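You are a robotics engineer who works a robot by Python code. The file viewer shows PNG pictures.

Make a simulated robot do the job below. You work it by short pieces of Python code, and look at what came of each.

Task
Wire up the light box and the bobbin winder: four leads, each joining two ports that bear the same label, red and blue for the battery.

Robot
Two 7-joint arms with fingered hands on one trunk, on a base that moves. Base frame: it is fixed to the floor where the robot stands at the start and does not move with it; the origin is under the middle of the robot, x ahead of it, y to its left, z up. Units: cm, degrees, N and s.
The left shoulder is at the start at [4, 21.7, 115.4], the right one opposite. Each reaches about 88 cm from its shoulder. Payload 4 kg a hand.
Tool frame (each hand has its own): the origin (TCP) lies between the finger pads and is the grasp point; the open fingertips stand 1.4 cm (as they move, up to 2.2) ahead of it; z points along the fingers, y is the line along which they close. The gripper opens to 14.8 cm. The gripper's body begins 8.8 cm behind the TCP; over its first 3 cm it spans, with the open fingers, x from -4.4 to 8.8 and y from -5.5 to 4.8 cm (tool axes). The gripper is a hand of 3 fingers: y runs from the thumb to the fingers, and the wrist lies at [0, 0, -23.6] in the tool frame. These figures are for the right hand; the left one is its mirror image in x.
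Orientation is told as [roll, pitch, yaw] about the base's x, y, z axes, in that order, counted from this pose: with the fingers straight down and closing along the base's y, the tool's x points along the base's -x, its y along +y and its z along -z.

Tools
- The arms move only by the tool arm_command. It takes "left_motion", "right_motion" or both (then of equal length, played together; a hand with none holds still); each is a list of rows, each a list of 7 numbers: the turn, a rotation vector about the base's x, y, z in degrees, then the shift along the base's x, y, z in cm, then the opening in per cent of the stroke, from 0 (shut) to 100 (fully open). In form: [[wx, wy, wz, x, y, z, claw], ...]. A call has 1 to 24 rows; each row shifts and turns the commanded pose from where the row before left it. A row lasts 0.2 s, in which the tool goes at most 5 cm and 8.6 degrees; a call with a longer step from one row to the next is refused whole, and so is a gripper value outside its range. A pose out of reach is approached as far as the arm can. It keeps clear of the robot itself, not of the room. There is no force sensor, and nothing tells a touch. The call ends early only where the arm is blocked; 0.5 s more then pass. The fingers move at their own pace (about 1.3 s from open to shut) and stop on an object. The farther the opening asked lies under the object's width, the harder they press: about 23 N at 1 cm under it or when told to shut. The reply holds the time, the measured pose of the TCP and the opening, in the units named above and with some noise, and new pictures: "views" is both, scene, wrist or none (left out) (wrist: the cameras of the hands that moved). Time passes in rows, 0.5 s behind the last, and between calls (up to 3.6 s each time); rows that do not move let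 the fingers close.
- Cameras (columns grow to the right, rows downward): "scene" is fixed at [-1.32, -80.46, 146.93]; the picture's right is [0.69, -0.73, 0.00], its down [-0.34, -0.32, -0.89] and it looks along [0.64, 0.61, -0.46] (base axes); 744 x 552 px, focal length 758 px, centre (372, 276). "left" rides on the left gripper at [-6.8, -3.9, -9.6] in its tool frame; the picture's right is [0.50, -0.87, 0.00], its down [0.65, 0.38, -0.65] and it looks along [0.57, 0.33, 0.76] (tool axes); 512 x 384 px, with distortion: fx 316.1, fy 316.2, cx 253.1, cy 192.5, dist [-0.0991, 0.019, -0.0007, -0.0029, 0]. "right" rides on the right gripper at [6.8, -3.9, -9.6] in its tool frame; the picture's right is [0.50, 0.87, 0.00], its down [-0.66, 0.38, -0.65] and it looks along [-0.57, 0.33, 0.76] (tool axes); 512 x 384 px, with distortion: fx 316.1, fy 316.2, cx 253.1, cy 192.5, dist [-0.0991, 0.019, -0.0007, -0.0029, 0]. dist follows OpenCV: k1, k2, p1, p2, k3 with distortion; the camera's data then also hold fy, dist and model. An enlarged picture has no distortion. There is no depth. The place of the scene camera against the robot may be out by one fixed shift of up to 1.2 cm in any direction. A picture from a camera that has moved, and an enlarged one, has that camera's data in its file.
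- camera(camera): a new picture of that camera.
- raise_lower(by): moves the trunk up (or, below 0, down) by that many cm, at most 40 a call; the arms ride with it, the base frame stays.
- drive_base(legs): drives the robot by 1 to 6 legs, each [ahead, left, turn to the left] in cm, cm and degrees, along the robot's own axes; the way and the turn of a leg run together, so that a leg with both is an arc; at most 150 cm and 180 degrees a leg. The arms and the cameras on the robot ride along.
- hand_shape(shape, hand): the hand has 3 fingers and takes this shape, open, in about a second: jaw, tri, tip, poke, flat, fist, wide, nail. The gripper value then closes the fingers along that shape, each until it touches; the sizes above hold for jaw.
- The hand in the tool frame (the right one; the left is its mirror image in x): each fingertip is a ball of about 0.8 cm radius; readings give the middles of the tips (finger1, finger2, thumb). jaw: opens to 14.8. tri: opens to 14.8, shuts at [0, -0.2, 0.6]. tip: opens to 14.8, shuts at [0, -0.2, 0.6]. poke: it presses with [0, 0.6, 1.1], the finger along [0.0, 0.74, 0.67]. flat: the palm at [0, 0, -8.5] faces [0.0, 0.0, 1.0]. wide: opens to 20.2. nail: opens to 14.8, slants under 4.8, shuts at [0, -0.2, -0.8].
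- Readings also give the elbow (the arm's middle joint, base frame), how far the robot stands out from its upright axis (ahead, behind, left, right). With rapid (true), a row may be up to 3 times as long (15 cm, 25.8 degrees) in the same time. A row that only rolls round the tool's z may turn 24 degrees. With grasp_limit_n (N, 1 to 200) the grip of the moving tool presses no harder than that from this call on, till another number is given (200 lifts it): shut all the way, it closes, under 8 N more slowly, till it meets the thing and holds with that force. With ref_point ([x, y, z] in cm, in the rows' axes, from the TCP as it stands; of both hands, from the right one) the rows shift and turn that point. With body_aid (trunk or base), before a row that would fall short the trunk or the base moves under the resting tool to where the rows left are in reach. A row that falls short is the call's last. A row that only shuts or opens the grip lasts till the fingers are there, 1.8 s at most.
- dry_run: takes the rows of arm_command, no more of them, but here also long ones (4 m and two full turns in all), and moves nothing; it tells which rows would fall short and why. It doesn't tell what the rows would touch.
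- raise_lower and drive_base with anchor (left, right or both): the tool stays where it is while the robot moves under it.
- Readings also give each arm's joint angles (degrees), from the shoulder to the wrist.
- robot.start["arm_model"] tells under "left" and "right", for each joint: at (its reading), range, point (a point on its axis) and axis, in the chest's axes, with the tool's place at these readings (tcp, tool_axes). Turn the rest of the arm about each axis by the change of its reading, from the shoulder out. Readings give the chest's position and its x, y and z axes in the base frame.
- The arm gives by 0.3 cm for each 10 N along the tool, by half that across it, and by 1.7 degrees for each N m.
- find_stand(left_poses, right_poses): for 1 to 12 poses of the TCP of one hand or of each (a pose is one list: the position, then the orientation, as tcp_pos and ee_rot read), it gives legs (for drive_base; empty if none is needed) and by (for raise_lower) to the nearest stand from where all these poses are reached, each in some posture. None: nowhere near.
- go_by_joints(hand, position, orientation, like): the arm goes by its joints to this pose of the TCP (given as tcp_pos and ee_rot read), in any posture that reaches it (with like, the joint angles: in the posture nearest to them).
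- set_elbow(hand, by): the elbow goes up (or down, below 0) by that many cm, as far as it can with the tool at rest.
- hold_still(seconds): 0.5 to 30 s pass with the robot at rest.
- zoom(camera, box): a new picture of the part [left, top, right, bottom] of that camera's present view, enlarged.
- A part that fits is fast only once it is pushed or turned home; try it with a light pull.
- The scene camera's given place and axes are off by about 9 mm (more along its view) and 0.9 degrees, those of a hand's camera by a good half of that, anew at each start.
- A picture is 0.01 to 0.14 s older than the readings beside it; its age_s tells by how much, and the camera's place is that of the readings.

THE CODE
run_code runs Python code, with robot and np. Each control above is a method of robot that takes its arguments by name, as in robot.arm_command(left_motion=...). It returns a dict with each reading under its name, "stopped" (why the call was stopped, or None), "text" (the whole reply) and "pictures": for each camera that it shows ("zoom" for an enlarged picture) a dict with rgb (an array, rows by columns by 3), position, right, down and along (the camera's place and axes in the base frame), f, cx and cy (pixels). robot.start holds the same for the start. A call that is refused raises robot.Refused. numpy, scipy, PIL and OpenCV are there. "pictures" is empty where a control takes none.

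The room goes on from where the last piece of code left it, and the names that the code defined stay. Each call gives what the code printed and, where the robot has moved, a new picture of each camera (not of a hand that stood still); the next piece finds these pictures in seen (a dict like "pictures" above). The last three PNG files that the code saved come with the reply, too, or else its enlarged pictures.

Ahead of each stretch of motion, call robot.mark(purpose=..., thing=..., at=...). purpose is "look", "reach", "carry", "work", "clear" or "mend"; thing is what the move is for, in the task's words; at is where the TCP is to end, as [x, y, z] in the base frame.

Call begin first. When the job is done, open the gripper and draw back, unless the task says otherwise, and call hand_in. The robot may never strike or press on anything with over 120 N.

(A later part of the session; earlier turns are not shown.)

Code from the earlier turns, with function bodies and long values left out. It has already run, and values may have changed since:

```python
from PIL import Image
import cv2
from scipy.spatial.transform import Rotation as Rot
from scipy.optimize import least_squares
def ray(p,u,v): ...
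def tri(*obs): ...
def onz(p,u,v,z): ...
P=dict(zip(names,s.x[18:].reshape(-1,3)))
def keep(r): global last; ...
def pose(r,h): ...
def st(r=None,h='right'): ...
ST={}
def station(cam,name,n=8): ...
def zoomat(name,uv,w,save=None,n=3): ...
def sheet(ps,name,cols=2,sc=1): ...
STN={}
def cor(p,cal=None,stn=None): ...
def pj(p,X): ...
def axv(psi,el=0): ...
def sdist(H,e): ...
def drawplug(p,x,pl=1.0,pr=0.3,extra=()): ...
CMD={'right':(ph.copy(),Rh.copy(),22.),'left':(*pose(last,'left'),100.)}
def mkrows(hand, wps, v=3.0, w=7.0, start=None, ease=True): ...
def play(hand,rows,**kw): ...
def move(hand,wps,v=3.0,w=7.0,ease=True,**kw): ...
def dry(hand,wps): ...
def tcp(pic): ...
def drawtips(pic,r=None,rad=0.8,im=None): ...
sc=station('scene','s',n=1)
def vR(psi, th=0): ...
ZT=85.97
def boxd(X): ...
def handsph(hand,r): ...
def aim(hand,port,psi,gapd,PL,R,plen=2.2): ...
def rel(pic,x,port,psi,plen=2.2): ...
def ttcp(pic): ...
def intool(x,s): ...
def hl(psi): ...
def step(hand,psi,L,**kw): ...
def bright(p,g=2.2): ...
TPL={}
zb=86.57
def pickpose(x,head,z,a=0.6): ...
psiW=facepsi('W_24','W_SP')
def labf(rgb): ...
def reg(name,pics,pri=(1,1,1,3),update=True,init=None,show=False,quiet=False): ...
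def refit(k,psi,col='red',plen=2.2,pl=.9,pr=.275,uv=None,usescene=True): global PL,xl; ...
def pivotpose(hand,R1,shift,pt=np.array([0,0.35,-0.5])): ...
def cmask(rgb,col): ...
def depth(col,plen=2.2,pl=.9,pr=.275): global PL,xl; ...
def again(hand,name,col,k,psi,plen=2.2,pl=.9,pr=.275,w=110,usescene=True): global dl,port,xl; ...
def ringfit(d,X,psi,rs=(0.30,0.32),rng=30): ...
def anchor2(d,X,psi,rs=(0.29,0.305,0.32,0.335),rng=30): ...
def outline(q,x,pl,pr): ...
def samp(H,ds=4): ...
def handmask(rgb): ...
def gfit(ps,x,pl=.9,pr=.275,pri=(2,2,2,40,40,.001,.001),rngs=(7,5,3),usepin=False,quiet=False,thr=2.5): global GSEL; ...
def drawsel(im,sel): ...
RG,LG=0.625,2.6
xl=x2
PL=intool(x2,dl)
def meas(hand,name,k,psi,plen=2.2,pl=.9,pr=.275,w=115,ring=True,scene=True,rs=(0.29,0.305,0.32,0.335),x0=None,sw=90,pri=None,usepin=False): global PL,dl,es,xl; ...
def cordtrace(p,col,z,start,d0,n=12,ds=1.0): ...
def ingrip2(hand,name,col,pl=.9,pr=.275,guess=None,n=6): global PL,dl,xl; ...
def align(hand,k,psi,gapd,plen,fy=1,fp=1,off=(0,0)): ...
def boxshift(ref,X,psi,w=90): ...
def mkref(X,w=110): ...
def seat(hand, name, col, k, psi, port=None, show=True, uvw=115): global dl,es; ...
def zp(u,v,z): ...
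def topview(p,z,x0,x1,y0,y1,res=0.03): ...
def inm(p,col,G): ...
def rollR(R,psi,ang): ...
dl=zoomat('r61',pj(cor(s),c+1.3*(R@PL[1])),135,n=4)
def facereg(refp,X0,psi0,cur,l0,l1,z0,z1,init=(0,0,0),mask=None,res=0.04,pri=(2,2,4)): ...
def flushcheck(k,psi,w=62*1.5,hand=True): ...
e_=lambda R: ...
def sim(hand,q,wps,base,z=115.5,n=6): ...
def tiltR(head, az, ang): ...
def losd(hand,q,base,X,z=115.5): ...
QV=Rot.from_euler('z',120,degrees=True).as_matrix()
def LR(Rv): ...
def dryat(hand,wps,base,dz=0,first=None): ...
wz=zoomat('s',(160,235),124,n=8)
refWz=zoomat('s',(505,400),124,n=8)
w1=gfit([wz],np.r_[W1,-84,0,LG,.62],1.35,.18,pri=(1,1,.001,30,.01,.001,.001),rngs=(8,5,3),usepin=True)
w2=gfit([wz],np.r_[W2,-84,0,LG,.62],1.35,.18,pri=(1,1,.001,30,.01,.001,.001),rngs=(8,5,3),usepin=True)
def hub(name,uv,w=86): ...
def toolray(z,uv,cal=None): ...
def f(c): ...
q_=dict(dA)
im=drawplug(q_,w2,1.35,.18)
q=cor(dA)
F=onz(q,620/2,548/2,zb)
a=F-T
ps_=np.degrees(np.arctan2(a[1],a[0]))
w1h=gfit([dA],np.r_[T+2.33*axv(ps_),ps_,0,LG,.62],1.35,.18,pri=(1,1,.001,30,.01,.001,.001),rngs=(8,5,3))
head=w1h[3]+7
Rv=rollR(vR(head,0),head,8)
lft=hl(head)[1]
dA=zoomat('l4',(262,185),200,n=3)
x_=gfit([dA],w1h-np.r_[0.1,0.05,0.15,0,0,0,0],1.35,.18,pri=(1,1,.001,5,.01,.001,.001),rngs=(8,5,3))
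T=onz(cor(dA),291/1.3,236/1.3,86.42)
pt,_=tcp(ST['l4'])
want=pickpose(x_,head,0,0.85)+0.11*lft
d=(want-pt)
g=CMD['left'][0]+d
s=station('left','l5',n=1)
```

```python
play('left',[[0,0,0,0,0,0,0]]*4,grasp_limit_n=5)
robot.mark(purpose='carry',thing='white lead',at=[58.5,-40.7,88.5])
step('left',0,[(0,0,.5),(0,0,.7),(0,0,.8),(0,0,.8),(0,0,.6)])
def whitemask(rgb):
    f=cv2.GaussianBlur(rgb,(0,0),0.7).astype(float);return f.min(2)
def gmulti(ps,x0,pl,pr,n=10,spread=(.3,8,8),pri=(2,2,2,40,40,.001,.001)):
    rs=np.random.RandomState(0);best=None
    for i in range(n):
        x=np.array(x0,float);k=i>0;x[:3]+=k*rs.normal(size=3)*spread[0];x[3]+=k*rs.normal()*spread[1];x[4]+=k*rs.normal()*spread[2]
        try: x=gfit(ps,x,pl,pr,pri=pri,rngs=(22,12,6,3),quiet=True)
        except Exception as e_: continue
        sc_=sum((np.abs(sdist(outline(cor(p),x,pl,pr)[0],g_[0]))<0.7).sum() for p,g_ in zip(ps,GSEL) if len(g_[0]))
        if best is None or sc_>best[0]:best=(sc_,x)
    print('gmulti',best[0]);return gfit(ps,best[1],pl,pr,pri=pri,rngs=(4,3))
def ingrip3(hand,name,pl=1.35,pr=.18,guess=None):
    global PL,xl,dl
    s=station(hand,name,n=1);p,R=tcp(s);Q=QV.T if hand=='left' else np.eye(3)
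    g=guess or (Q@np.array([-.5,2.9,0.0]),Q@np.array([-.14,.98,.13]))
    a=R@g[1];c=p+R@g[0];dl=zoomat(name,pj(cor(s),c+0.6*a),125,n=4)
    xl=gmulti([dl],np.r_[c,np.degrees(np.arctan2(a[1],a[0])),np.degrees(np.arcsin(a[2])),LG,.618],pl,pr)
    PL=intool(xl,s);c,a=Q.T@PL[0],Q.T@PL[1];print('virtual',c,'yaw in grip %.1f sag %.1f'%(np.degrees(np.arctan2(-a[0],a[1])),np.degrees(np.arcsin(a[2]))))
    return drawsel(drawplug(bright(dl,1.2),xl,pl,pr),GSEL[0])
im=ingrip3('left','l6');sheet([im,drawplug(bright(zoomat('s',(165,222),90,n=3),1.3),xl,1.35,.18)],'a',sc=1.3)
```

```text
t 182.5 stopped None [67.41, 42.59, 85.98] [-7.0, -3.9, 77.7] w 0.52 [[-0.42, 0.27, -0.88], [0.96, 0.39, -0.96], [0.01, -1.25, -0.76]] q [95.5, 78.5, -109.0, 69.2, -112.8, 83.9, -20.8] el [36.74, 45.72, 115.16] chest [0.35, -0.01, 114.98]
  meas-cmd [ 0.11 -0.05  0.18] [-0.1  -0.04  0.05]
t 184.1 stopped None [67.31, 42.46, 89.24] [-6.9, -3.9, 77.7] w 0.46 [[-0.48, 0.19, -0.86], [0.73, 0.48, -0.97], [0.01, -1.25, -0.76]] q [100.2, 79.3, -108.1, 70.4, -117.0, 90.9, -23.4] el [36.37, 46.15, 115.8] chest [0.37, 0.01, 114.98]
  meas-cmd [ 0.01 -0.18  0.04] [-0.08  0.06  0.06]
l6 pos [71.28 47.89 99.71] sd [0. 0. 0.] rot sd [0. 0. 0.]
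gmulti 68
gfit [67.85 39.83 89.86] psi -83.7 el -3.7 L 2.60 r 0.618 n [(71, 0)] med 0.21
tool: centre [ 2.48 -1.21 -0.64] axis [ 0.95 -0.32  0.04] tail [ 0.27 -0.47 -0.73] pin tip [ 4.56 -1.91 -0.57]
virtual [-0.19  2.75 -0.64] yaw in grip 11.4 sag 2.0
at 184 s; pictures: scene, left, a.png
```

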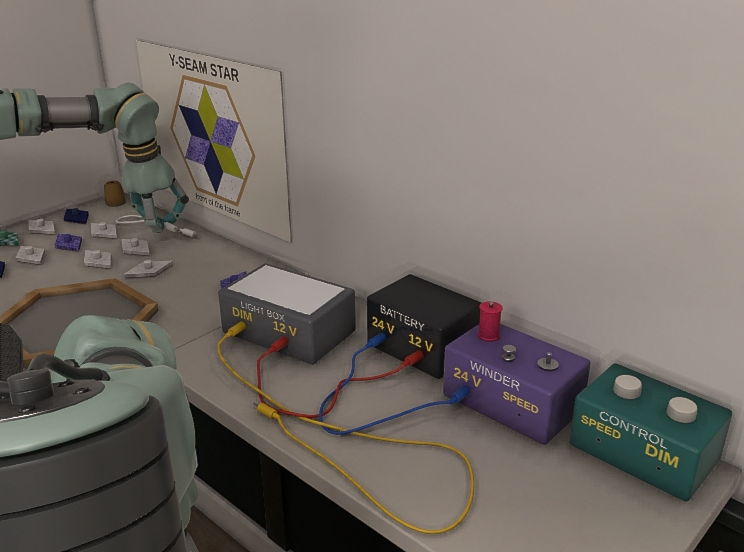

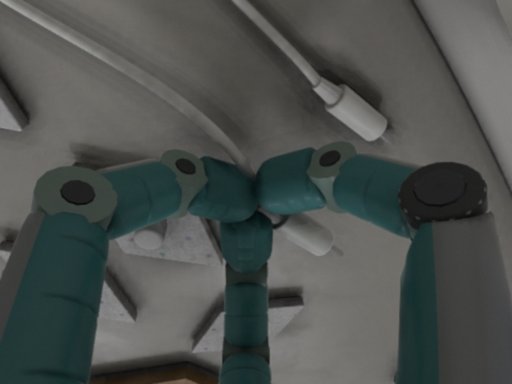

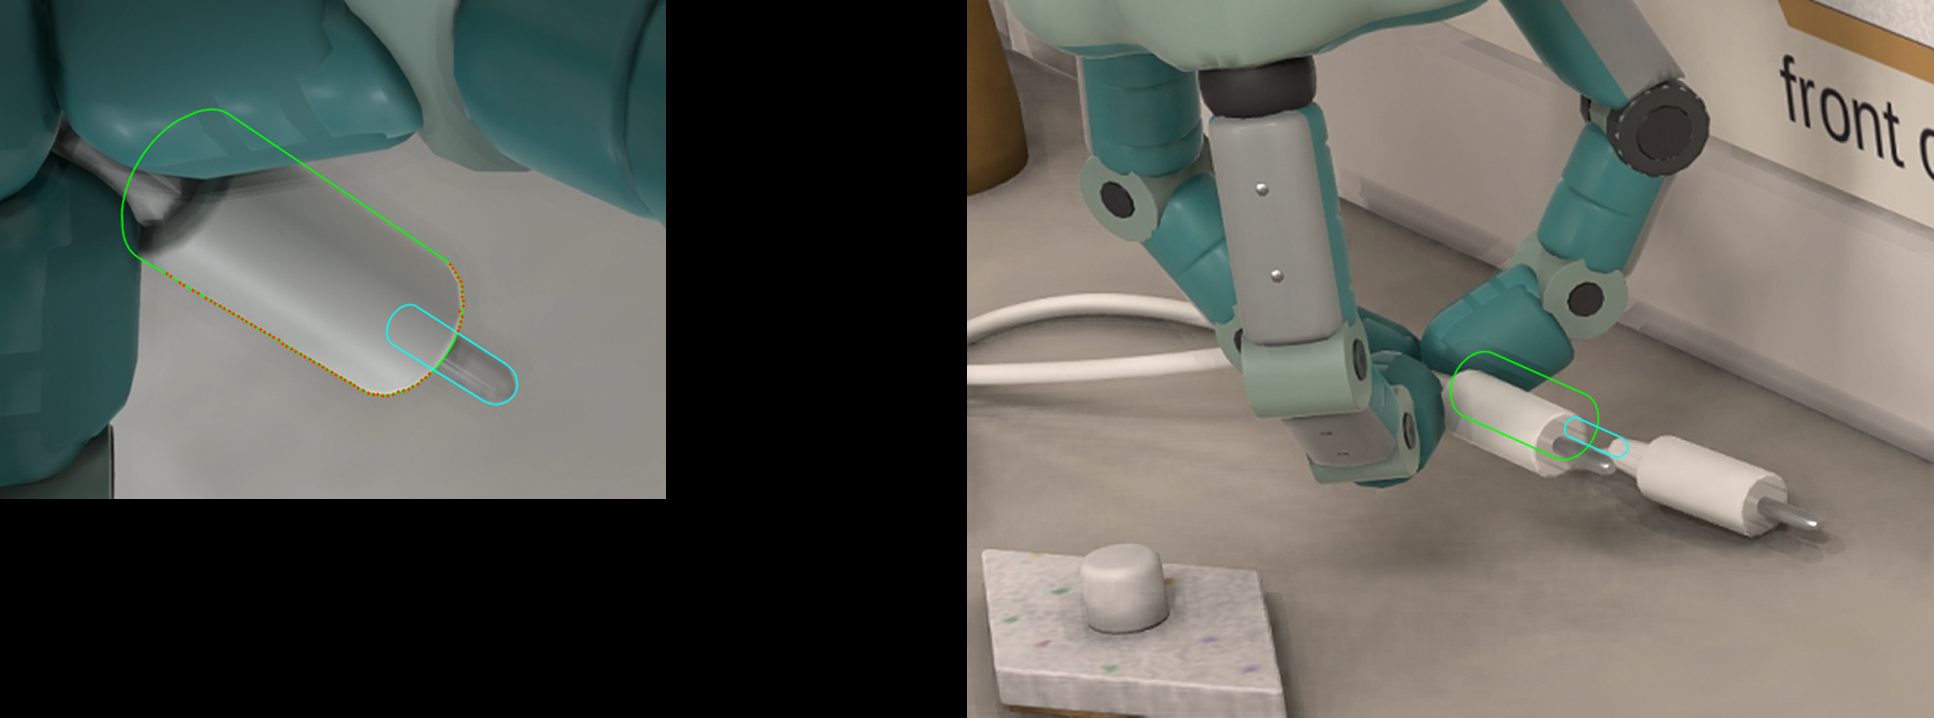

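```python
wps=[(np.array([68.0,44.5,97.]),LR(tiltR(head,200,10)),0),(np.array([69.0,45.5,110.]),LR(tiltR(head,205,22)),0),(np.array([69.8,43.5,122.]),LR(tiltR(head,205,38)),0),(np.array([69.5,42,133.]),LR(tiltR(head,205,52)),0)]
dry('left',wps+[(np.array([52,24,136.]),LR(tiltR(-55,185,33)),0),(np.array([41,-3,136.]),LR(tiltR(-35,160,18)),0)])
rows=mkrows('left',wps,v=2.3,w=4);print(len(rows))
play('left',rows)
sheet([bright(zoomat('s',(150,140),330,n=2),1.3)],'a',cols=1,sc=1.3)
```

```text
every row is in reach
left fingertips at the last pose, as now bent (base frame): [[40.5, -2.8, 136.7], [40.6, -3.9, 137.0], [41.9, -2.5, 137.1]]
23
t 189.2 stopped None [69.47, 41.97, 133.01] [-45.6, -28.9, 89.8] w 0.42 [[-0.48, 0.19, -0.86], [0.73, 0.48, -0.97], [0.01, -1.25, -0.76]] q [150.2, 68.5, -107.3, 79.1, -162.0, 121.6, -37.4] el [34.53, 43.85, 128.38] chest [0.43, -0.03, 114.89]
  meas-cmd [-0.03 -0.03  0.01] [ 0.16 -0.18  0.07]
at 189 s; pictures: scene, left, a.png
```

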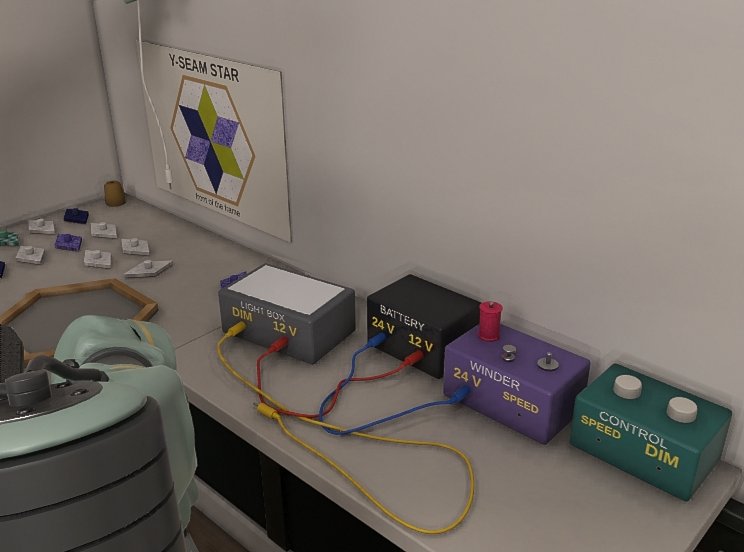

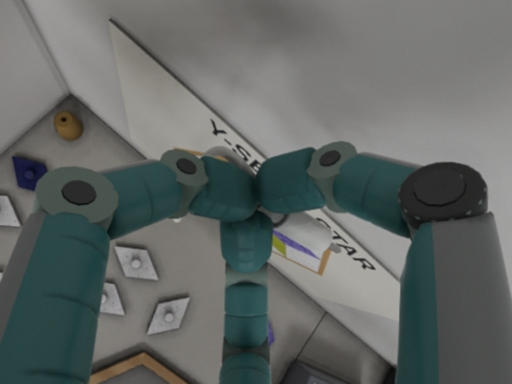

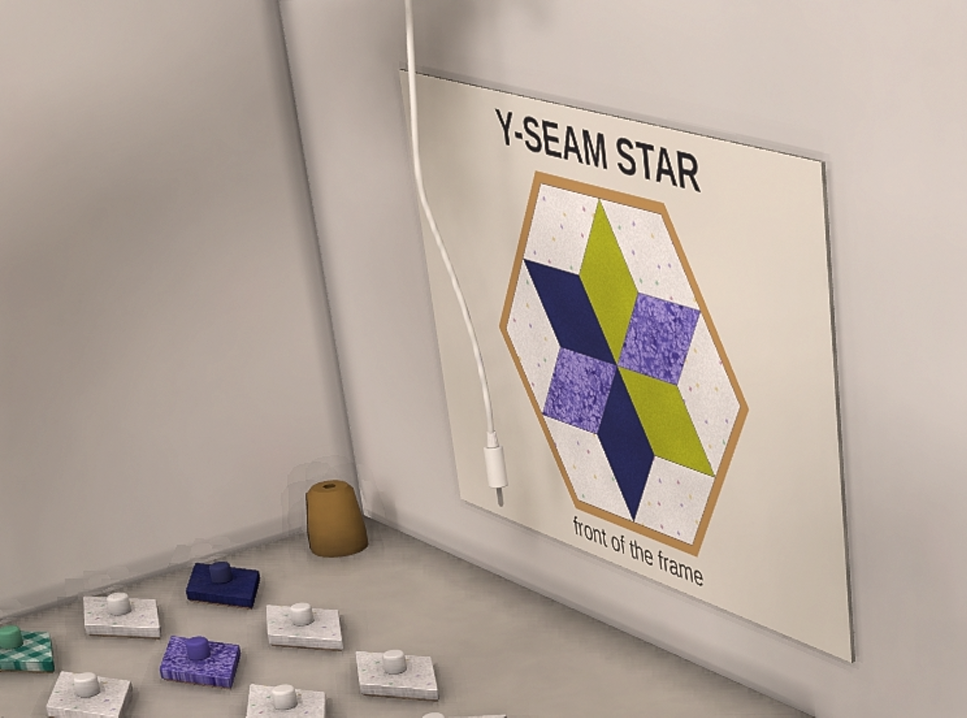

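```python
o,d=ray(cor(sc),172,190);t=((np.array([69.5,43.5])-o[:2])@d[:2])/(d[:2]@d[:2]);print('low tip',o+t*d)
wps=[(np.array([56,26,133.5]),LR(tiltR(-58,190,38)),0),(np.array([46,9,133.5]),LR(tiltR(-45,170,25)),0),(np.array([42,-4,133.5]),LR(tiltR(-35,160,20)),0)]
dry('left',wps)
robot.mark(purpose='carry',thing='white lead',at=[58.5,-40.7,88.5])
move('left',wps,v=3.0,w=4)
# leg that ends at (10,-17,-18)
th=np.radians(7);dw=np.array([10,-17.]);c_,s_=np.cos(np.radians(-21.5)),np.sin(np.radians(-21.5));leg=[float(c_*dw[0]+s_*dw[1]),float(-s_*dw[0]+c_*dw[1]),7.0];print(leg)
r=keep(robot.drive_base(legs=[leg]));print(r['text'])
for hnd in('left','right'): CMD[hnd]=(*pose(r,hnd),CMD[hnd][2])
```

```text
low tip [70.67 42.81 95.45]
every row is in reach
left fingertips at the last pose, as now bent (base frame): [[41.4, -3.8, 134.1], [41.6, -5.0, 134.5], [42.8, -3.5, 134.6]]
t 196.1 stopped None [41.87, -4.07, 133.57] [-14.5, 13.9, 113.4] w 0.44 [[-0.48, 0.19, -0.86], [0.73, 0.48, -0.97], [0.01, -1.25, -0.76]] q [142.3, 28.5, -83.9, 91.3, -117.7, 144.4, 61.8] el [37.36, 22.93, 141.77] chest [0.33, -0.16, 115.1]
  meas-cmd [-0.13 -0.07  0.07] [ 0.11 -0.02  0.2 ]
[15.5346965341333, -12.152086388451444, 7.0]
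time_s: 198.2
left_tcp_pos: [52.44, -16.08, 133.36]
left_ee_rot: [-14.4, 13.5, 120.4]
left_grip_width: 0.44
left_shape: nail
left_fingertips: [[-0.48, 0.19, -0.86], [0.73, 0.48, -0.97], [0.01, -1.25, -0.76]]
left_joint angles: [142.3, 28.4, -84.1, 91.2, -117.7, 144.5, 61.6]
left_elbow: [44.53, 9.93, 141.98]
right_tcp_pos: [33.29, -47.14, 91.19]
right_ee_rot: [0.2, 0.2, -102.1]
right_grip_width: 2.27
right_shape: nail
right_fingertips: [[1.71, 0.98, -0.77], [-1.68, 1.02, -0.82], [0.03, -1.92, -0.81]]
right_joint angles: [117.0, 48.4, -124.4, 144.2, 112.0, -80.2, 107.7]
right_elbow: [21.94, -70.66, 125.79]
trunk travel left (down, up): [-32.3, 18.3]
robot x, y, heading: [9.99, -16.66, -18.0]
stands out: [43.6, 27.6, 43.1, 55.1]
chest position: [10.53, -17.23, 115.19]
chest axes: [[0.9516, -0.3073, -0.005], [0.3074, 0.9516, 0.0014], [0.0043, -0.0029, 1.0]]
at 198 s; pictures: scene, right, left
```

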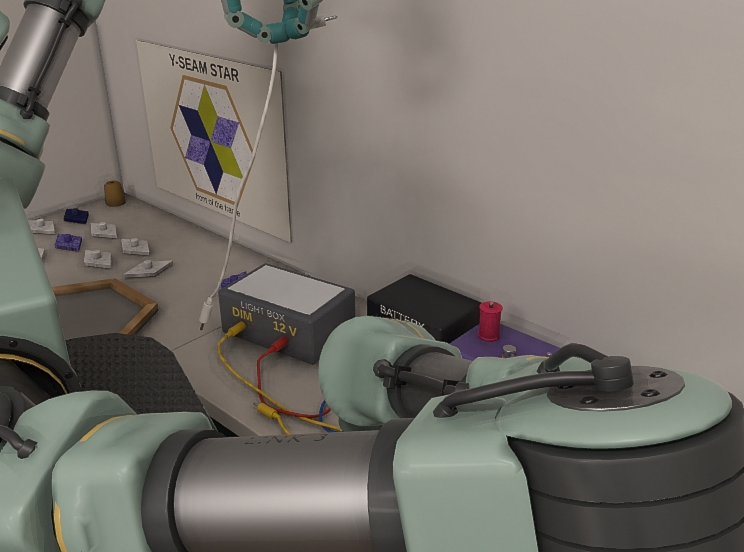

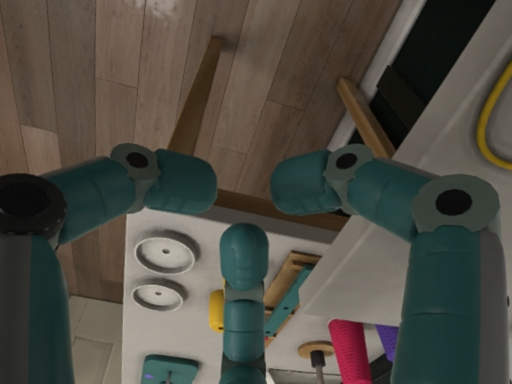

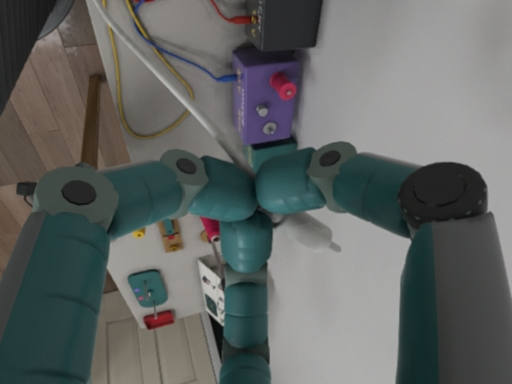

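```python
robot.mark(purpose='look',thing='white lead',at=list(map(float,CMD['right'][0])))
r=keep(robot.set_elbow(hand='right',by=14));st(r,'right');st(r,'left')
for hnd in('left','right'): CMD[hnd]=(*pose(r,hnd),CMD[hnd][2])
```

```text
t 199.7 stopped None [33.16, -46.96, 91.18] [0.3, 0.1, -102.0] w 2.27 [[1.71, 0.98, -0.77], [-1.68, 1.02, -0.82], [0.03, -1.92, -0.81]] q [132.3, 37.0, -146.4, 144.4, 103.9, -56.3, 100.3] el [23.5, -65.56, 133.54] chest [10.48, -17.05, 115.05]
t 199.7 stopped None [52.37, -15.81, 133.43] [-14.4, 13.7, 120.4] w 0.44 [[-0.48, 0.19, -0.86], [0.73, 0.48, -0.97], [0.01, -1.25, -0.76]] q [142.3, 28.4, -84.1, 91.1, -117.7, 144.5, 61.6] el [44.17, 10.11, 141.94] chest [10.48, -17.05, 115.05]
at 200 s; pictures: scene
```

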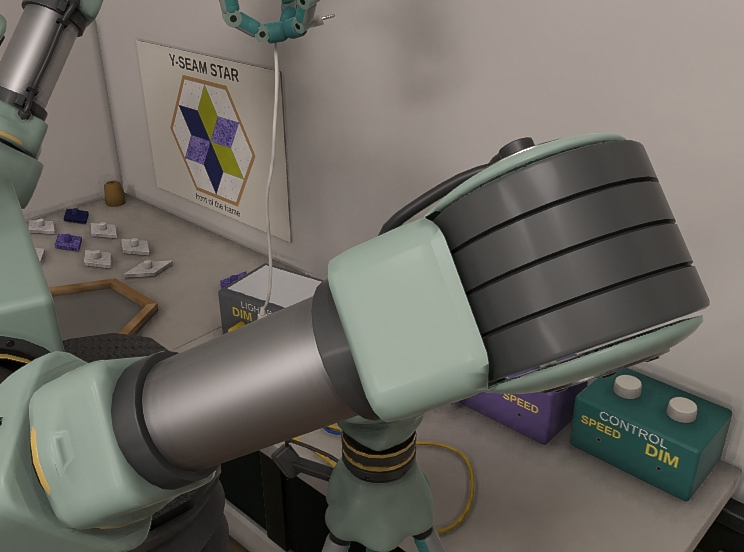

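```python
q=cor(sc);print('yellow U',[onz(q,*uv,ZT+.2)[:2].round(1) for uv in[(400,441),(440,445),(467,460),(476,490),(460,525),(430,532)]])
print('table end',onz(q,740,470,ZT),onz(q,690,550,ZT))
im=ingrip3('left','l7');Image.fromarray(im).save('b.png')
wps=[(np.array([55.5,-35,131.]),LR(tiltR(-18,140,38)),0),(np.array([60,-53,127.5]),LR(tiltR(-12,125,50)),0),(np.array([61,-56.3,124.]),LR(tiltR(-12,125,50)),0),(np.array([56.5,-55.3,117.5]),LR(tiltR(-10,122,40)),0),(np.array([51.5,-52.5,110.5]),LR(tiltR(-5,115,26)),0),(np.array([50,-47,102.]),LR(tiltR(0,120,12)),0),(np.array([52,-42.5,95.]),LR(vR(8,4)),0),(np.array([57.5,-40.9,88.6]),LR(vR(12,6)),0)]
dry('left',wps)
```

```text
yellow U [array([ 53.9, -30.9]), array([ 56.7, -35. ]), array([ 56.8, -39.1]), array([ 53.4, -42.9]), array([ 48. , -44.9]), array([ 45. , -43.1])]
table end [ 77.45 -63.4   85.97] [ 61.69 -64.19  85.97]
l7 pos [ 48.95  -7.28 141.8 ] sd [0. 0. 0.] rot sd [0. 0. 0.]
gmulti 53
gfit [ 54.34 -17.29 134.76] psi -40.8 el 13.7 L 2.60 r 0.618 n [(61, 0)] med 0.27
tool: centre [ 2.57 -1.17 -0.47] axis [ 0.95 -0.31  0.07] tail [ 0.36 -0.45 -0.62] pin tip [ 4.66 -1.84 -0.32]
virtual [-0.28  2.81 -0.47] yaw in grip 12.1 sag 3.8
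every row is in reach
left fingertips at the last pose, as now bent (base frame): [[56.9, -41.0, 89.3], [57.9, -41.7, 89.6], [57.7, -39.8, 89.4]]
at 203 s; pictures: scene, b.png
```

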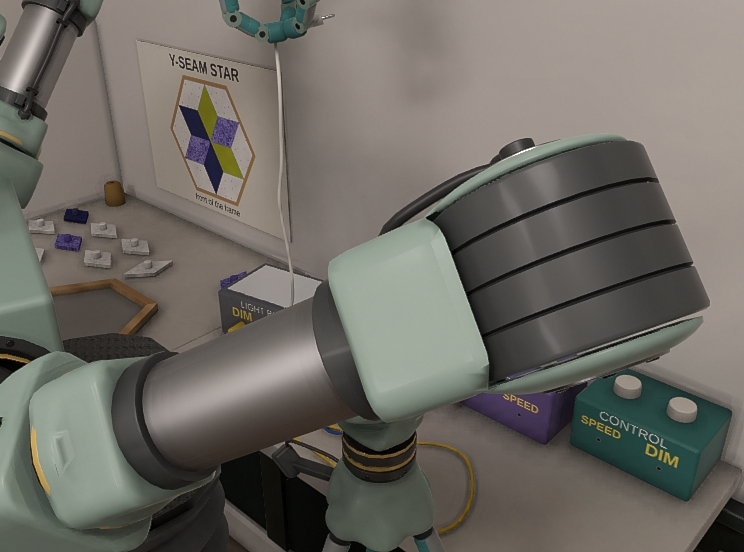

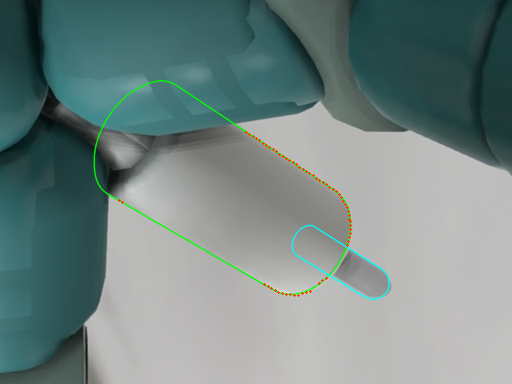

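```python
def mkramp(hand,wps,v,w,ramp=6,start=None):
    fine=mkrows(hand,wps,v=v/20,w=w/20,ease=False,start=start);n=len(fine)/20
    N=int(np.ceil(n+ramp-1));sp=np.minimum(1,np.minimum(np.arange(N)+1,N-np.arange(N))/ramp);s=np.round(np.r_[0,np.cumsum(sp)]/sp.sum()*len(fine)).astype(int);out=[]
    for a,b in zip(s[:-1],s[1:]):
        R=Rot.identity();d=np.zeros(3)
        for x in fine[a:b]: R=Rot.from_rotvec(np.radians(x[:3]))*R;d+=x[3:6]
        out.append([*map(float,np.degrees(R.as_rotvec())),*map(float,d),fine[max(b-1,0)][6]])
    return out
wps=[(np.array([56,-35,131.]),LR(tiltR(-18,140,38)),0),(np.array([60.3,-54.5,126.]),LR(tiltR(-12,125,50)),0)]
rows=mkramp('left',wps,2.6,4)+[[0,0,0,0,0,-0.8,0],[0,0,0,0,0,-1.0,0],[0,0,0,-0.3,0,-1.0,0]];print(len(rows))
play('left',rows)
sheet([bright(zoomat('s',(560,470),250,n=1),1.3)],'a',cols=1,sc=1.2)
```

```text
24
t 208.1 stopped None [59.98, -54.72, 123.14] [14.7, 48.4, 144.4] w 0.44 [[-0.48, 0.19, -0.86], [0.73, 0.48, -0.97], [0.01, -1.25, -0.76]] q [107.1, -5.9, -68.1, 71.8, -141.0, 91.8, 118.1] el [51.02, -14.2, 126.92] chest [10.44, -17.15, 115.13]
  meas-cmd [-0.02 -0.22 -0.06] [ 0.1  -0.22 -0.13]
at 208 s; pictures: scene, left, a.png
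```

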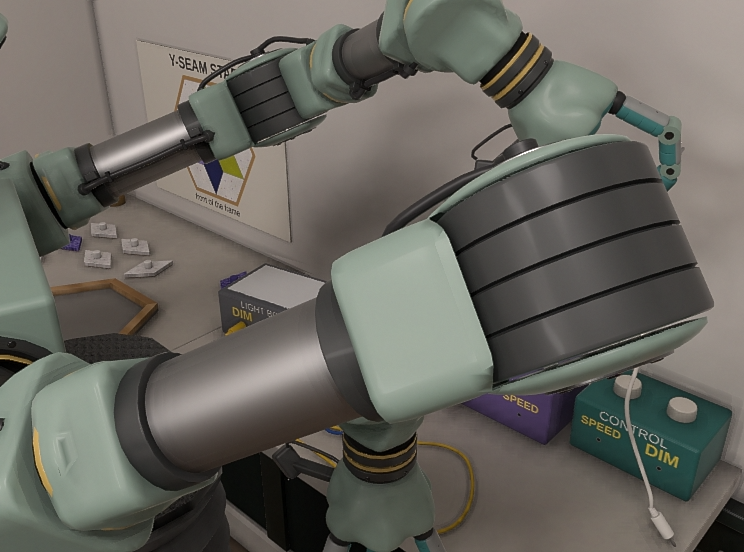

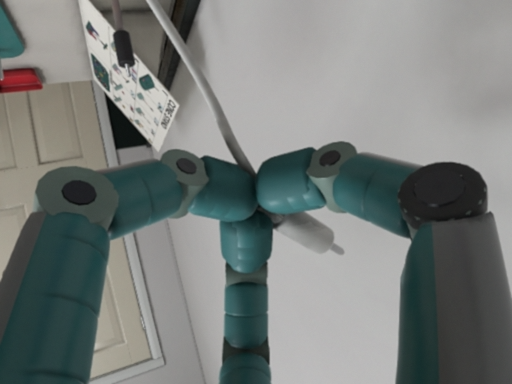

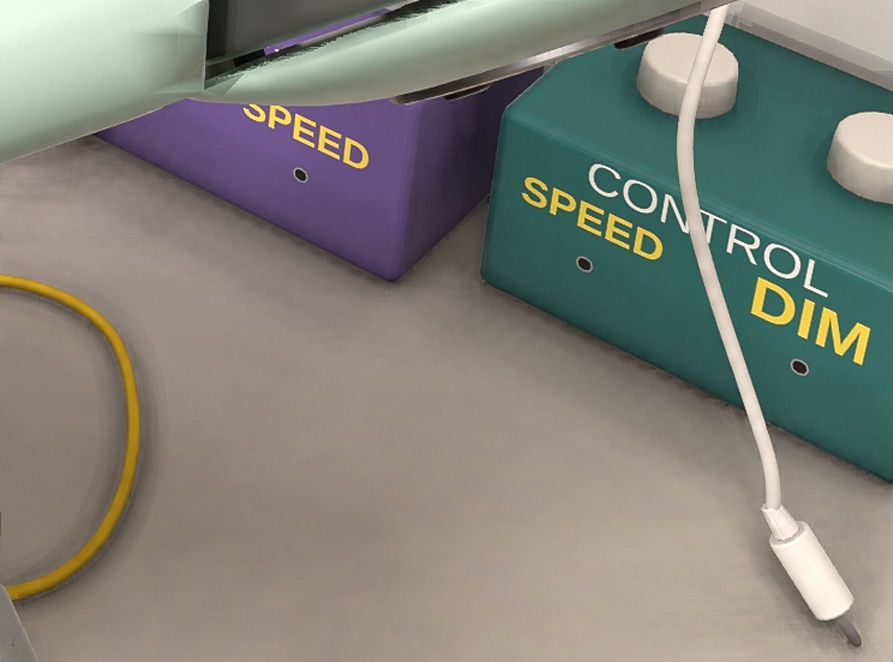

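```python
print('tip',onz(cor(sc),673,547,ZT))
wps=[(np.array([54.5,-51.5,120.]),LR(tiltR(-10,122,42)),0),(np.array([49.5,-49.5,114.5]),LR(tiltR(-6,112,30)),0),(np.array([48.5,-48.5,107.]),LR(tiltR(-2,105,18)),0),(np.array([50,-45.5,99.5]),LR(tiltR(4,130,7)),0)]
dry('left',wps)
move('left',wps,v=2.0,w=5)
sheet([bright(zoomat('s',(560,470),250,n=1),1.3)],'a',cols=1,sc=1.2)
```

```text
tip [ 60.87 -62.74  85.97]
every row is in reach
left fingertips at the last pose, as now bent (base frame): [[49.4, -45.5, 100.3], [50.3, -46.3, 100.6], [50.4, -44.4, 100.2]]
t 212.5 stopped None [49.83, -45.74, 99.5] [2.9, 6.2, 154.1] w 0.44 [[-0.48, 0.19, -0.86], [0.73, 0.48, -0.97], [0.01, -1.25, -0.76]] q [95.9, -7.5, -82.4, 79.3, -129.3, 114.8, 130.7] el [51.87, -15.96, 119.32] chest [10.43, -17.16, 115.13]
  meas-cmd [-0.17 -0.24  0.  ] [ 0.05  0.19 -0.06]
at 212 s; pictures: scene, left, a.png
```

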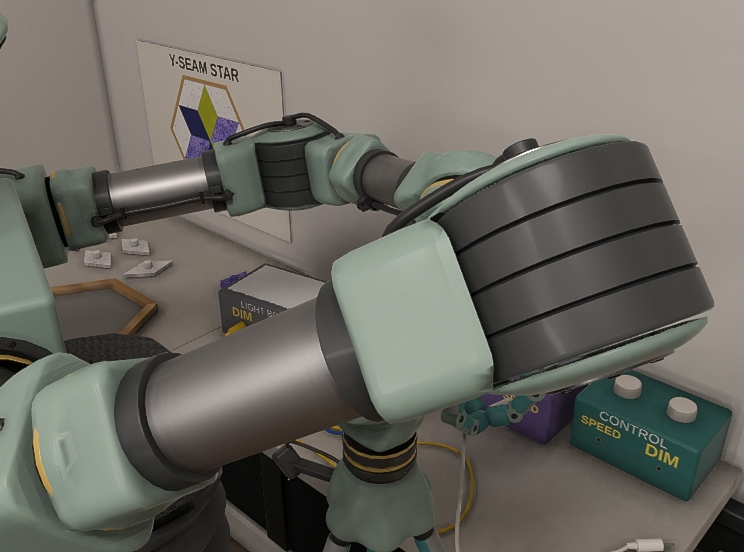

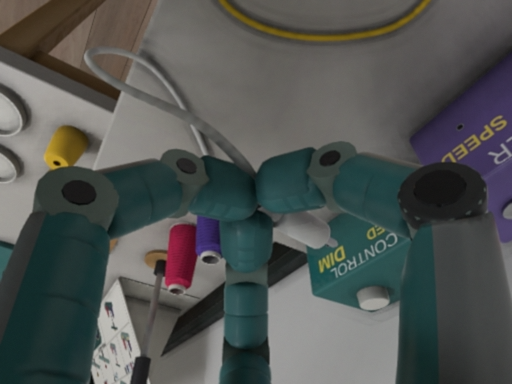

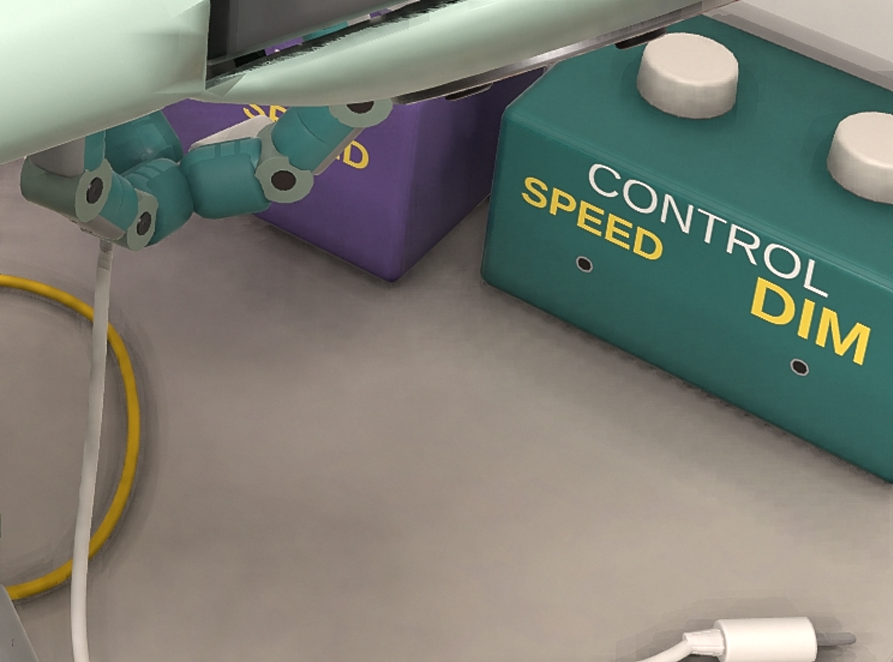

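```python
b_=ringfit(refWz,P['W_SP'],psiW,rs=(.265,));P['W_SP']=onz(cor(refWz),*b_[2],P['W_SP'][2]);psiW=1.4;print(P['W_SP'],'W24 was',P['W_24'])
R1=LR(vR(psiW+11.5,6));tgt=aim('left',P['W_SP'],psiW,1.3,PL,R1,plen=2.65)+[0.1,0.2,0];print(tgt)
wps=[(np.array([53.5,-42.5,93.]),LR(vR(9,4)),0),(tgt-[1.2,0.2,-0.6],R1,0),(tgt,R1,0)]
S=handsph('left',1.2);print({k:round(float((d-S[:,3]).min()),2) for k,d in boxd(tgt+S[:,:3]@R1.T).items()})
move('left',wps,v=1.5,w=4)
s=station('left','l8',n=2);p,R=tcp(s);c=p+R@PL[0];a=R@PL[1]
dl=zoomat('l8',pj(cor(s),c+1.3*a),140,n=4);es=zoomat('s',pj(cor(sc),P['W_SP']-2*axv(psiW)),90,n=5)
x=np.r_[c,np.degrees(np.arctan2(a[1],a[0])),np.degrees(np.arcsin(a[2])),LG,RG]
sheet([drawplug(bright(dl,1.2),x,1.35,.18,[P['W_SP']]),drawplug(bright(es,1.3),x,1.35,.18,[P['W_SP']])],'a',sc=1.2)
```

```text
[ 65.23 -40.55  88.89] W24 was [ 64.89 -32.66  88.95]
[ 58.65 -40.77  88.03]
{'LB': 23.35, 'B': 10.52, 'W': 2.25, 'C': 4.82, 'wall': 14.2, 'spool': 8.97}
t 215.5 stopped None [58.37, -40.83, 88.1] [-2.9, 5.1, 162.7] w 0.35 [[-0.48, 0.19, -0.86], [0.73, 0.48, -0.97], [0.01, -1.25, -0.76]] q [86.5, -2.9, -91.0, 70.9, -133.8, 108.6, 129.9] el [53.86, -13.32, 112.96] chest [10.47, -17.14, 115.12]
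  meas-cmd [-0.28 -0.06  0.07] [-0.08  0.12 -0.07]
l8 pos [ 52.27 -35.19  97.37] sd [0. 0. 0.] rot sd [0. 0. 0.]
at 215 s; pictures: scene, left, a.png
```

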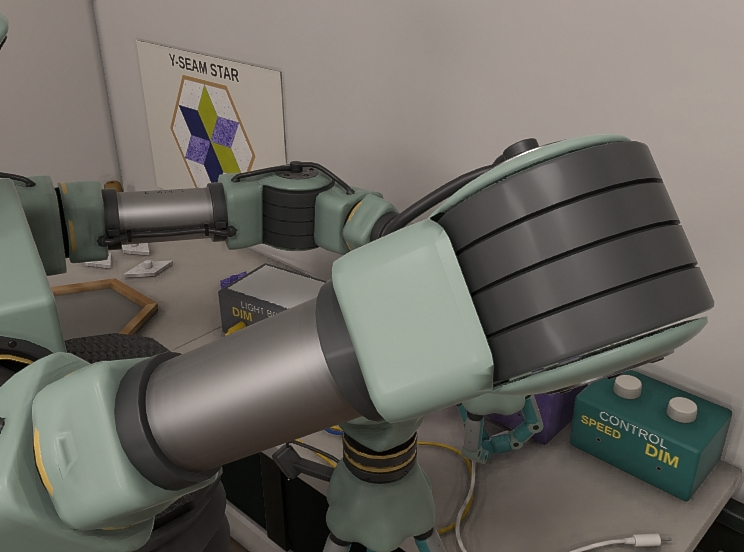

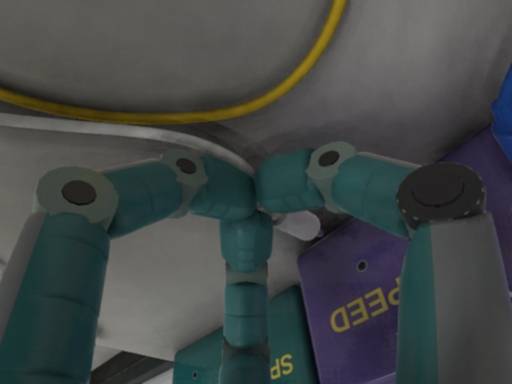

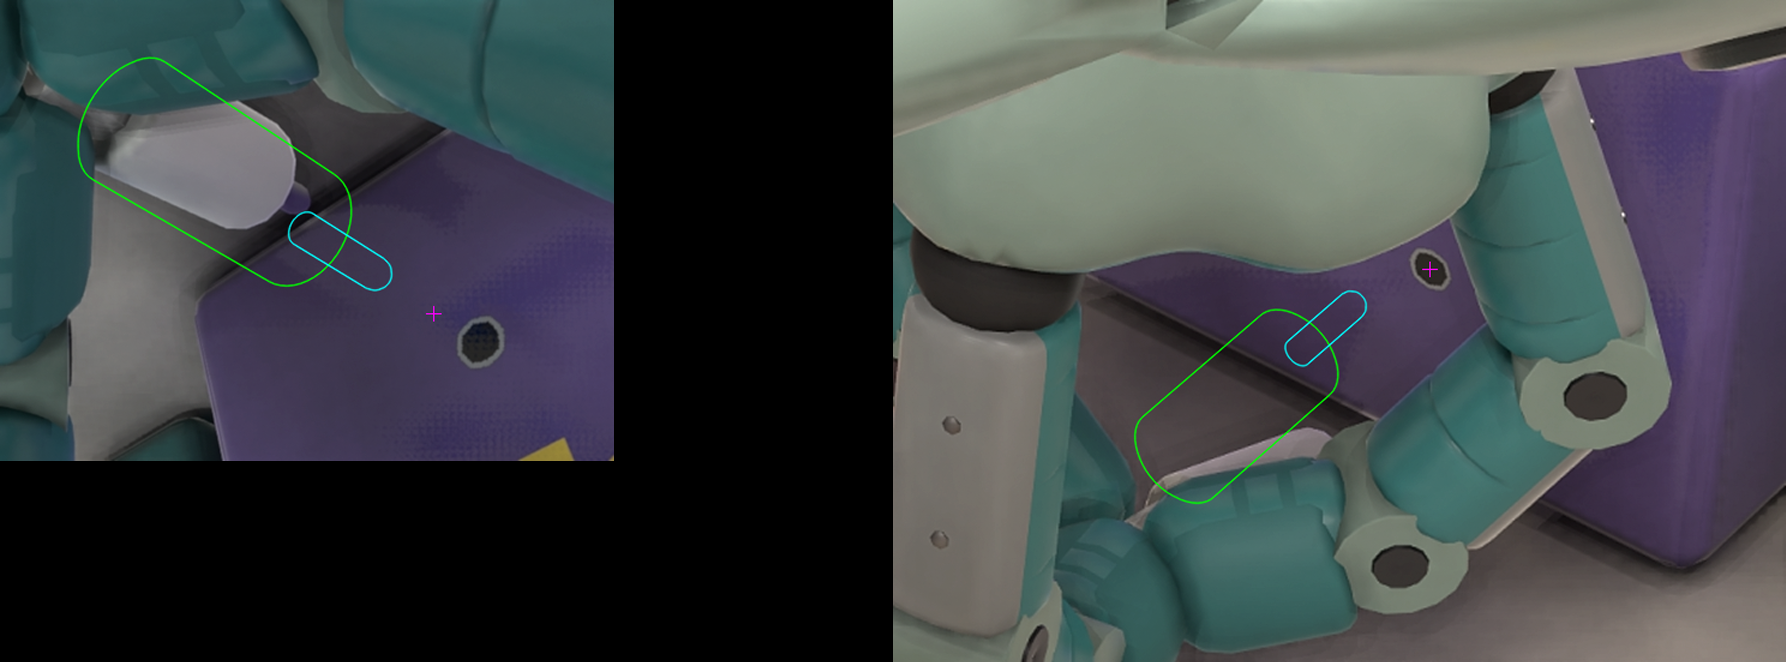

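```python
b_=ringfit(dl,P['W_SP'],psiW,rs=(.265,),rng=70);print(b_)
zc=zoomat('l8',(194,360),86,n=3);bc=ringfit(zc,P['C_SP'],0.8,rs=(.265,),rng=90);print(bc)
def f(o):
    r=[]
    for p_,uv,X in((dl,b_[2],P['W_SP']),(zc,bc[2],P['C_SP'])):
        oo,d=ray(cor(p_),*uv);v=X-(oo+o);r.append((v-d*(v@d))/0.05)
    return np.concatenate(r+[[o[2]/0.15]])
s_=least_squares(f,np.zeros(3));print('offset',s_.x,s_.fun.round(1))
xr,o_=reg('W',[ST['l8']],update=False,init=TPL['W']['pose']-np.r_[s_.x,0],pri=(2,2,2,3));print(o_,P['W_SP']-o_['W_SP'])
pw=drawtips(es);sheet([pw,zc],'a')
```

```text
(np.float32(23.915749), 0.265, array([399.71, 284.6 ]))
(np.float32(0.6935418), 0.265, array([509.97, 168.42]))
offset [ 1.68 -0.86 -1.24] [-3.7 -2.6 -4.4  3.7  2.6  1.7 -8.3]
reg W [ 65.29 -32.31  89.31   1.32] moved [ 0.4   0.35  0.36 -0.68] rms 0.017 seen 0.34
{'W_24': array([ 65.29, -32.31,  89.31]), 'W_SP': array([ 65.47, -40.29,  89.24])} [-0.24 -0.26 -0.36]
Traceback (most recent call last):
  File "code153", line 11, in <module>
    pw=drawtips(es);sheet([pw,zc],'a')
  File "code25", line 11, in drawtips
    for t in r[hand+'_fingertips']: cv2.polylines(im,[np.int32(hull(q,p+R@t+rad*g)*16)],True,(255,128,0),1,cv2.LINE_AA,4)
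             ~^^^^^^^^^^^^^^^^^^^^
KeyError: 'scene_fingertips'
at 215 s; pictures: 1037_zoom.png, 1038_zoom.png, 1039_zoom.png
```

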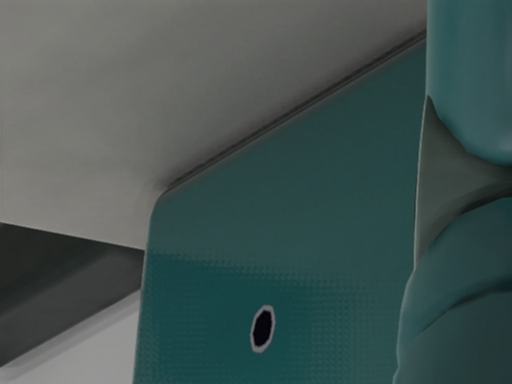

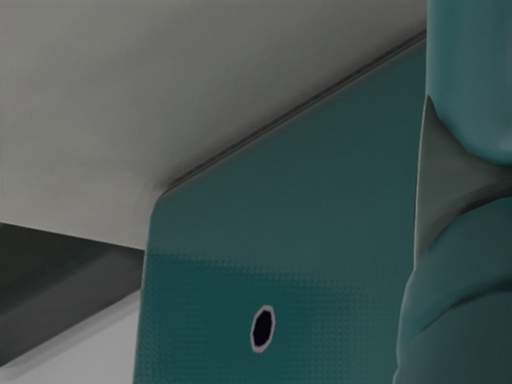

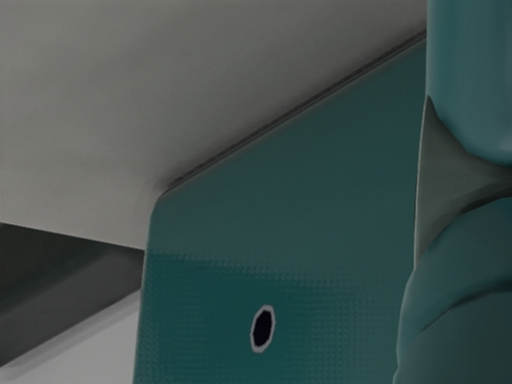

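```python
print(pj(cor(zc),P['C_DIM']))
oo,d=ray(cor(zc),262,328);v=P['C_DIM']-oo;print('C_DIM miss',v-d*(v@d),'dist',v@d)
oo,d=ray(cor(dl),*b_[2]);v=P['W_SP']-oo;print('W_SP miss',v-d*(v@d),'dist',v@d,d)
sh=anchor2(dl,P['W_SP'],psiW,(.265,),rng=70)
# rough start from picked points: tail/rear and front in both views
q=cor(dl);F=tri((q,262/1.2,178/1.2),(cor(es),(1325-893)/1.2,475/1.2));Rr=tri((q,128/1.2,122/1.2),(cor(es),(1185-893)/1.2,522/1.2));print(F,Rr)
a=F[0]-Rr[0];a/=np.linalg.norm(a);x0=np.r_[(F[0]+Rr[0])/2,np.degrees(np.arctan2(a[1],a[0])),np.degrees(np.arcsin(a[2])),LG,.62];print(x0)
xl=gmulti([dl,es],x0,1.35,.18,n=8,spread=(.15,4,4));xl=gfit([dl,es],xl,1.35,.18,rngs=(4,3),usepin=True)
rel(dl,xl,P['W_SP'],psiW,2.65);PL=intool(xl,dl);c,a=QV@PL[0],QV@PL[1];print('virtual',c,'yaw in grip %.1f sag %.1f'%(np.degrees(np.arctan2(-a[0],a[1])),np.degrees(np.arcsin(a[2]))))
sheet([drawsel(drawplug(bright(p_,1.3),xl,1.35,.18,[P['W_SP']]),g_) for p_,g_ in zip((dl,es),GSEL)],'a',sc=1.3)
```

```text
[227.84 302.39]
C_DIM miss [-0.45 -0.2  -0.32] dist 28.21559044313568
W_SP miss [-0.33 -0.25 -0.38] dist 16.01209743290367 [ 0.81 -0.33 -0.48]
ring score 23.9 r 0.265 [399.71 284.6 ] shift [-0.33 -0.25 -0.38]
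(array([ 62.44, -41.04,  87.61]), [0.03, 0.03]) (array([ 59.84, -40.78,  88.36]), [0.09, 0.09])
[ 61.14 -40.91  87.98  -5.62 -16.08   2.6    0.62]
gmulti 90
gfit [ 60.9  -40.91  88.01] psi -6.0 el -13.5 L 2.60 r 0.620 n [(59, 0), (40, 0)] med 0.23
gfit [ 60.89 -40.91  88.01] psi -6.1 el -13.6 L 2.60 r 0.620 n [(59, 13), (40, 0)] med 0.22
tip rel port: ahead -1.79 left -0.59 up -1.50 | yaw -7.5 pitch -13.6
tool: centre [ 2.53 -0.87  0.11] axis [ 0.93 -0.17  0.33] tail [ 0.37 -0.47 -0.65] pin tip [ 4.57 -1.25  0.84]
virtual [-0.51  2.63  0.11] yaw in grip 19.4 sag 19.1
at 215 s; pictures: a.png
```

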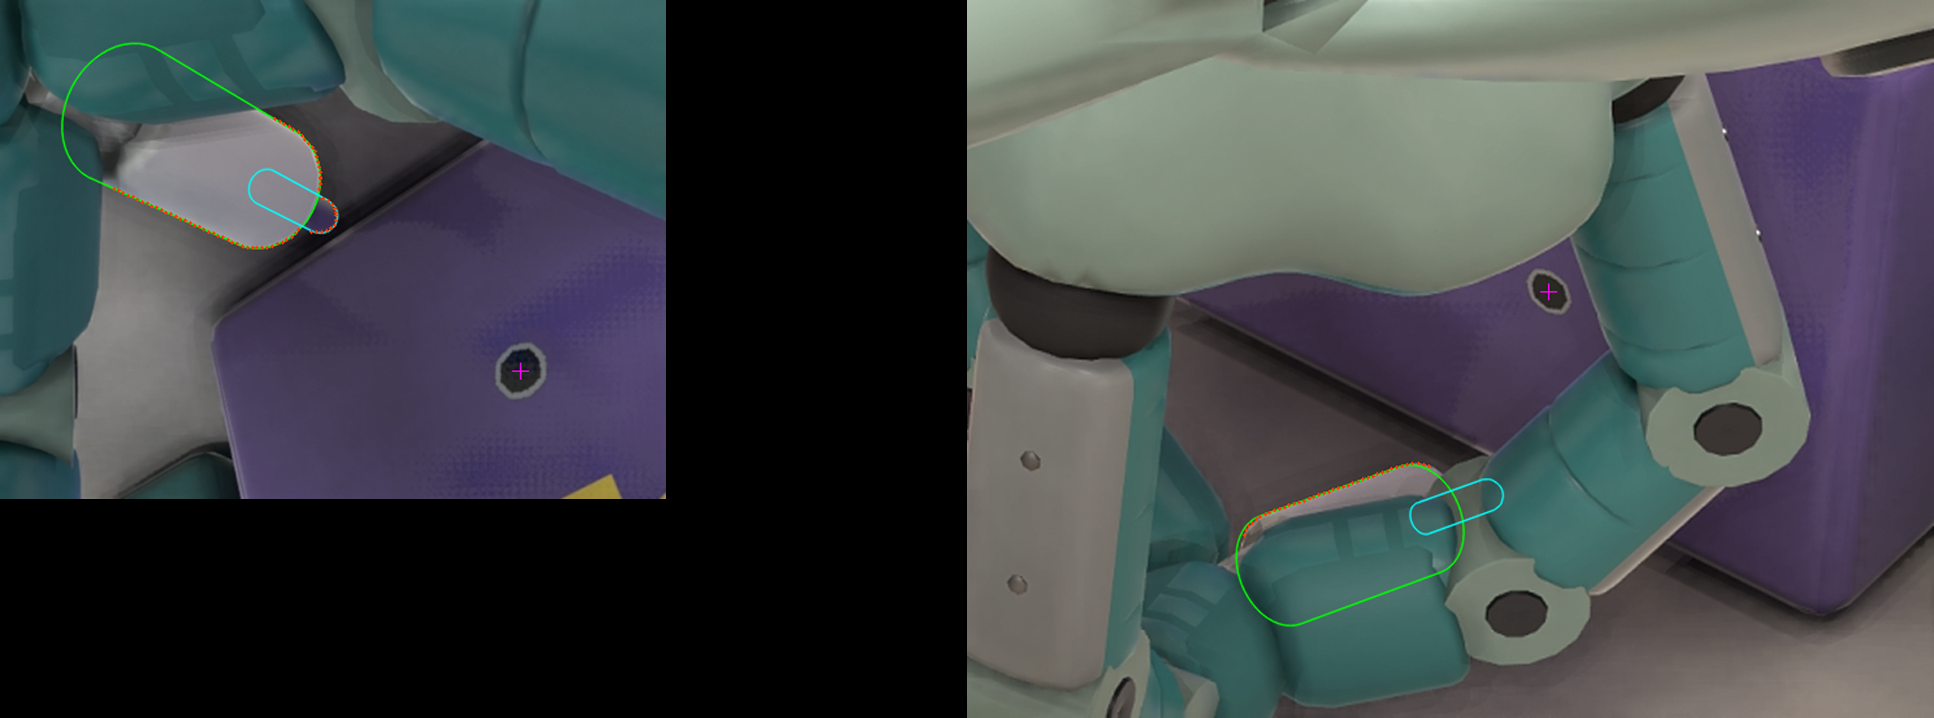

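```python
w1=align('left','W_SP',psiW,0.75,2.65,0.95,0.95);print(w1[0]-CMD['left'][0])
robot.mark(purpose='work',thing='white lead',at=[62,-40.5,88.6])
move('left',[w1],v=0.5,w=3.2,ease=False)
def meas2(hand,name,k,psi,w=120,ring=True,rng=70,pri=(2,2,2,40,40,.001,.001),scene=True,sw=90):
    global dl,xl,es,PL,SH
    s=station(hand,name,n=2);p,R=tcp(s);a=R@PL[1];c=p+R@PL[0]
    dl=zoomat(name,pj(cor(s),c+1.3*a),w,n=5)
    if ring: SH=anchor2(dl,P[k],psi,(.265,),rng=rng)
    else: STN[name]=np.r_[SH,0,0,0]
    x=np.r_[c+SH,np.degrees(np.arctan2(a[1],a[0])),np.degrees(np.arcsin(a[2])),LG,.619]
    x=gmulti([dl],x,1.35,.18,n=4,spread=(.1,3,3),pri=pri);e=rel(dl,x,P[k],psi,2.65);ps=[dl]
    if scene:
        es=zoomat('s',pj(cor(sc),P[k]-1.7*axv(psi)),sw,n=6);ps=[dl,es]
        x=gfit(ps,x,1.35,.18,pri=pri[:5]+(.005,.005),rngs=(12,7,4,3),usepin=ring);e=rel(dl,x,P[k],psi,2.65)
    xl=x;PL=intool(x,dl);print('tcp-cmd',ttcp(dl)[0]-CMD[hand][0])
    sheet([drawsel(drawplug(bright(p_,1.3),x,1.35,.18,[P[k]]),g_) for p_,g_ in zip(ps,GSEL)],'a',sc=1.3);return e
e=meas2('left','l9','W_SP',psiW,w=125)
```

```text
[0.99 0.03 0.42]
t 217.1 stopped None [59.4, -40.87, 88.47] [-6.4, 17.3, 169.0] w 0.35 [[-0.48, 0.19, -0.86], [0.73, 0.48, -0.97], [0.01, -1.25, -0.76]] q [87.1, -4.1, -94.1, 77.3, -146.0, 111.7, 143.5] el [53.32, -14.05, 113.24] chest [10.59, -17.34, 115.31]
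  meas-cmd [-0.24 -0.13  0.02] [-0.04  0.22 -0.04]
l9 pos [ 50.71 -36.24  95.93] sd [0. 0. 0.] rot sd [0. 0. 0.]
ring score 22.1 r 0.265 [334.96 237.33] shift [-0.16 -0.17 -0.25]
gmulti 72
gfit [ 61.81 -40.59  88.91] psi 0.5 el -1.7 L 2.60 r 0.619 n [(68, 0)] med 0.24
tip rel port: ahead -0.78 left 0.01 up -0.06 | yaw -0.9 pitch -1.7
gfit [ 61.76 -40.57  88.93] psi 0.5 el -1.7 L 2.60 r 0.618 n [(68, 14), (22, 7)] med 0.24
tip rel port: ahead -0.82 left 0.02 up -0.03 | yaw -0.9 pitch -1.7
tool: centre [ 2.46 -0.88  0.08] axis [ 0.93 -0.16  0.34] tail [ 0.3  -0.5  -0.71] pin tip [ 4.5  -1.23  0.83]
tcp-cmd [-0.34 -0.25 -0.27]
at 217 s; pictures: scene, left, a.png
```

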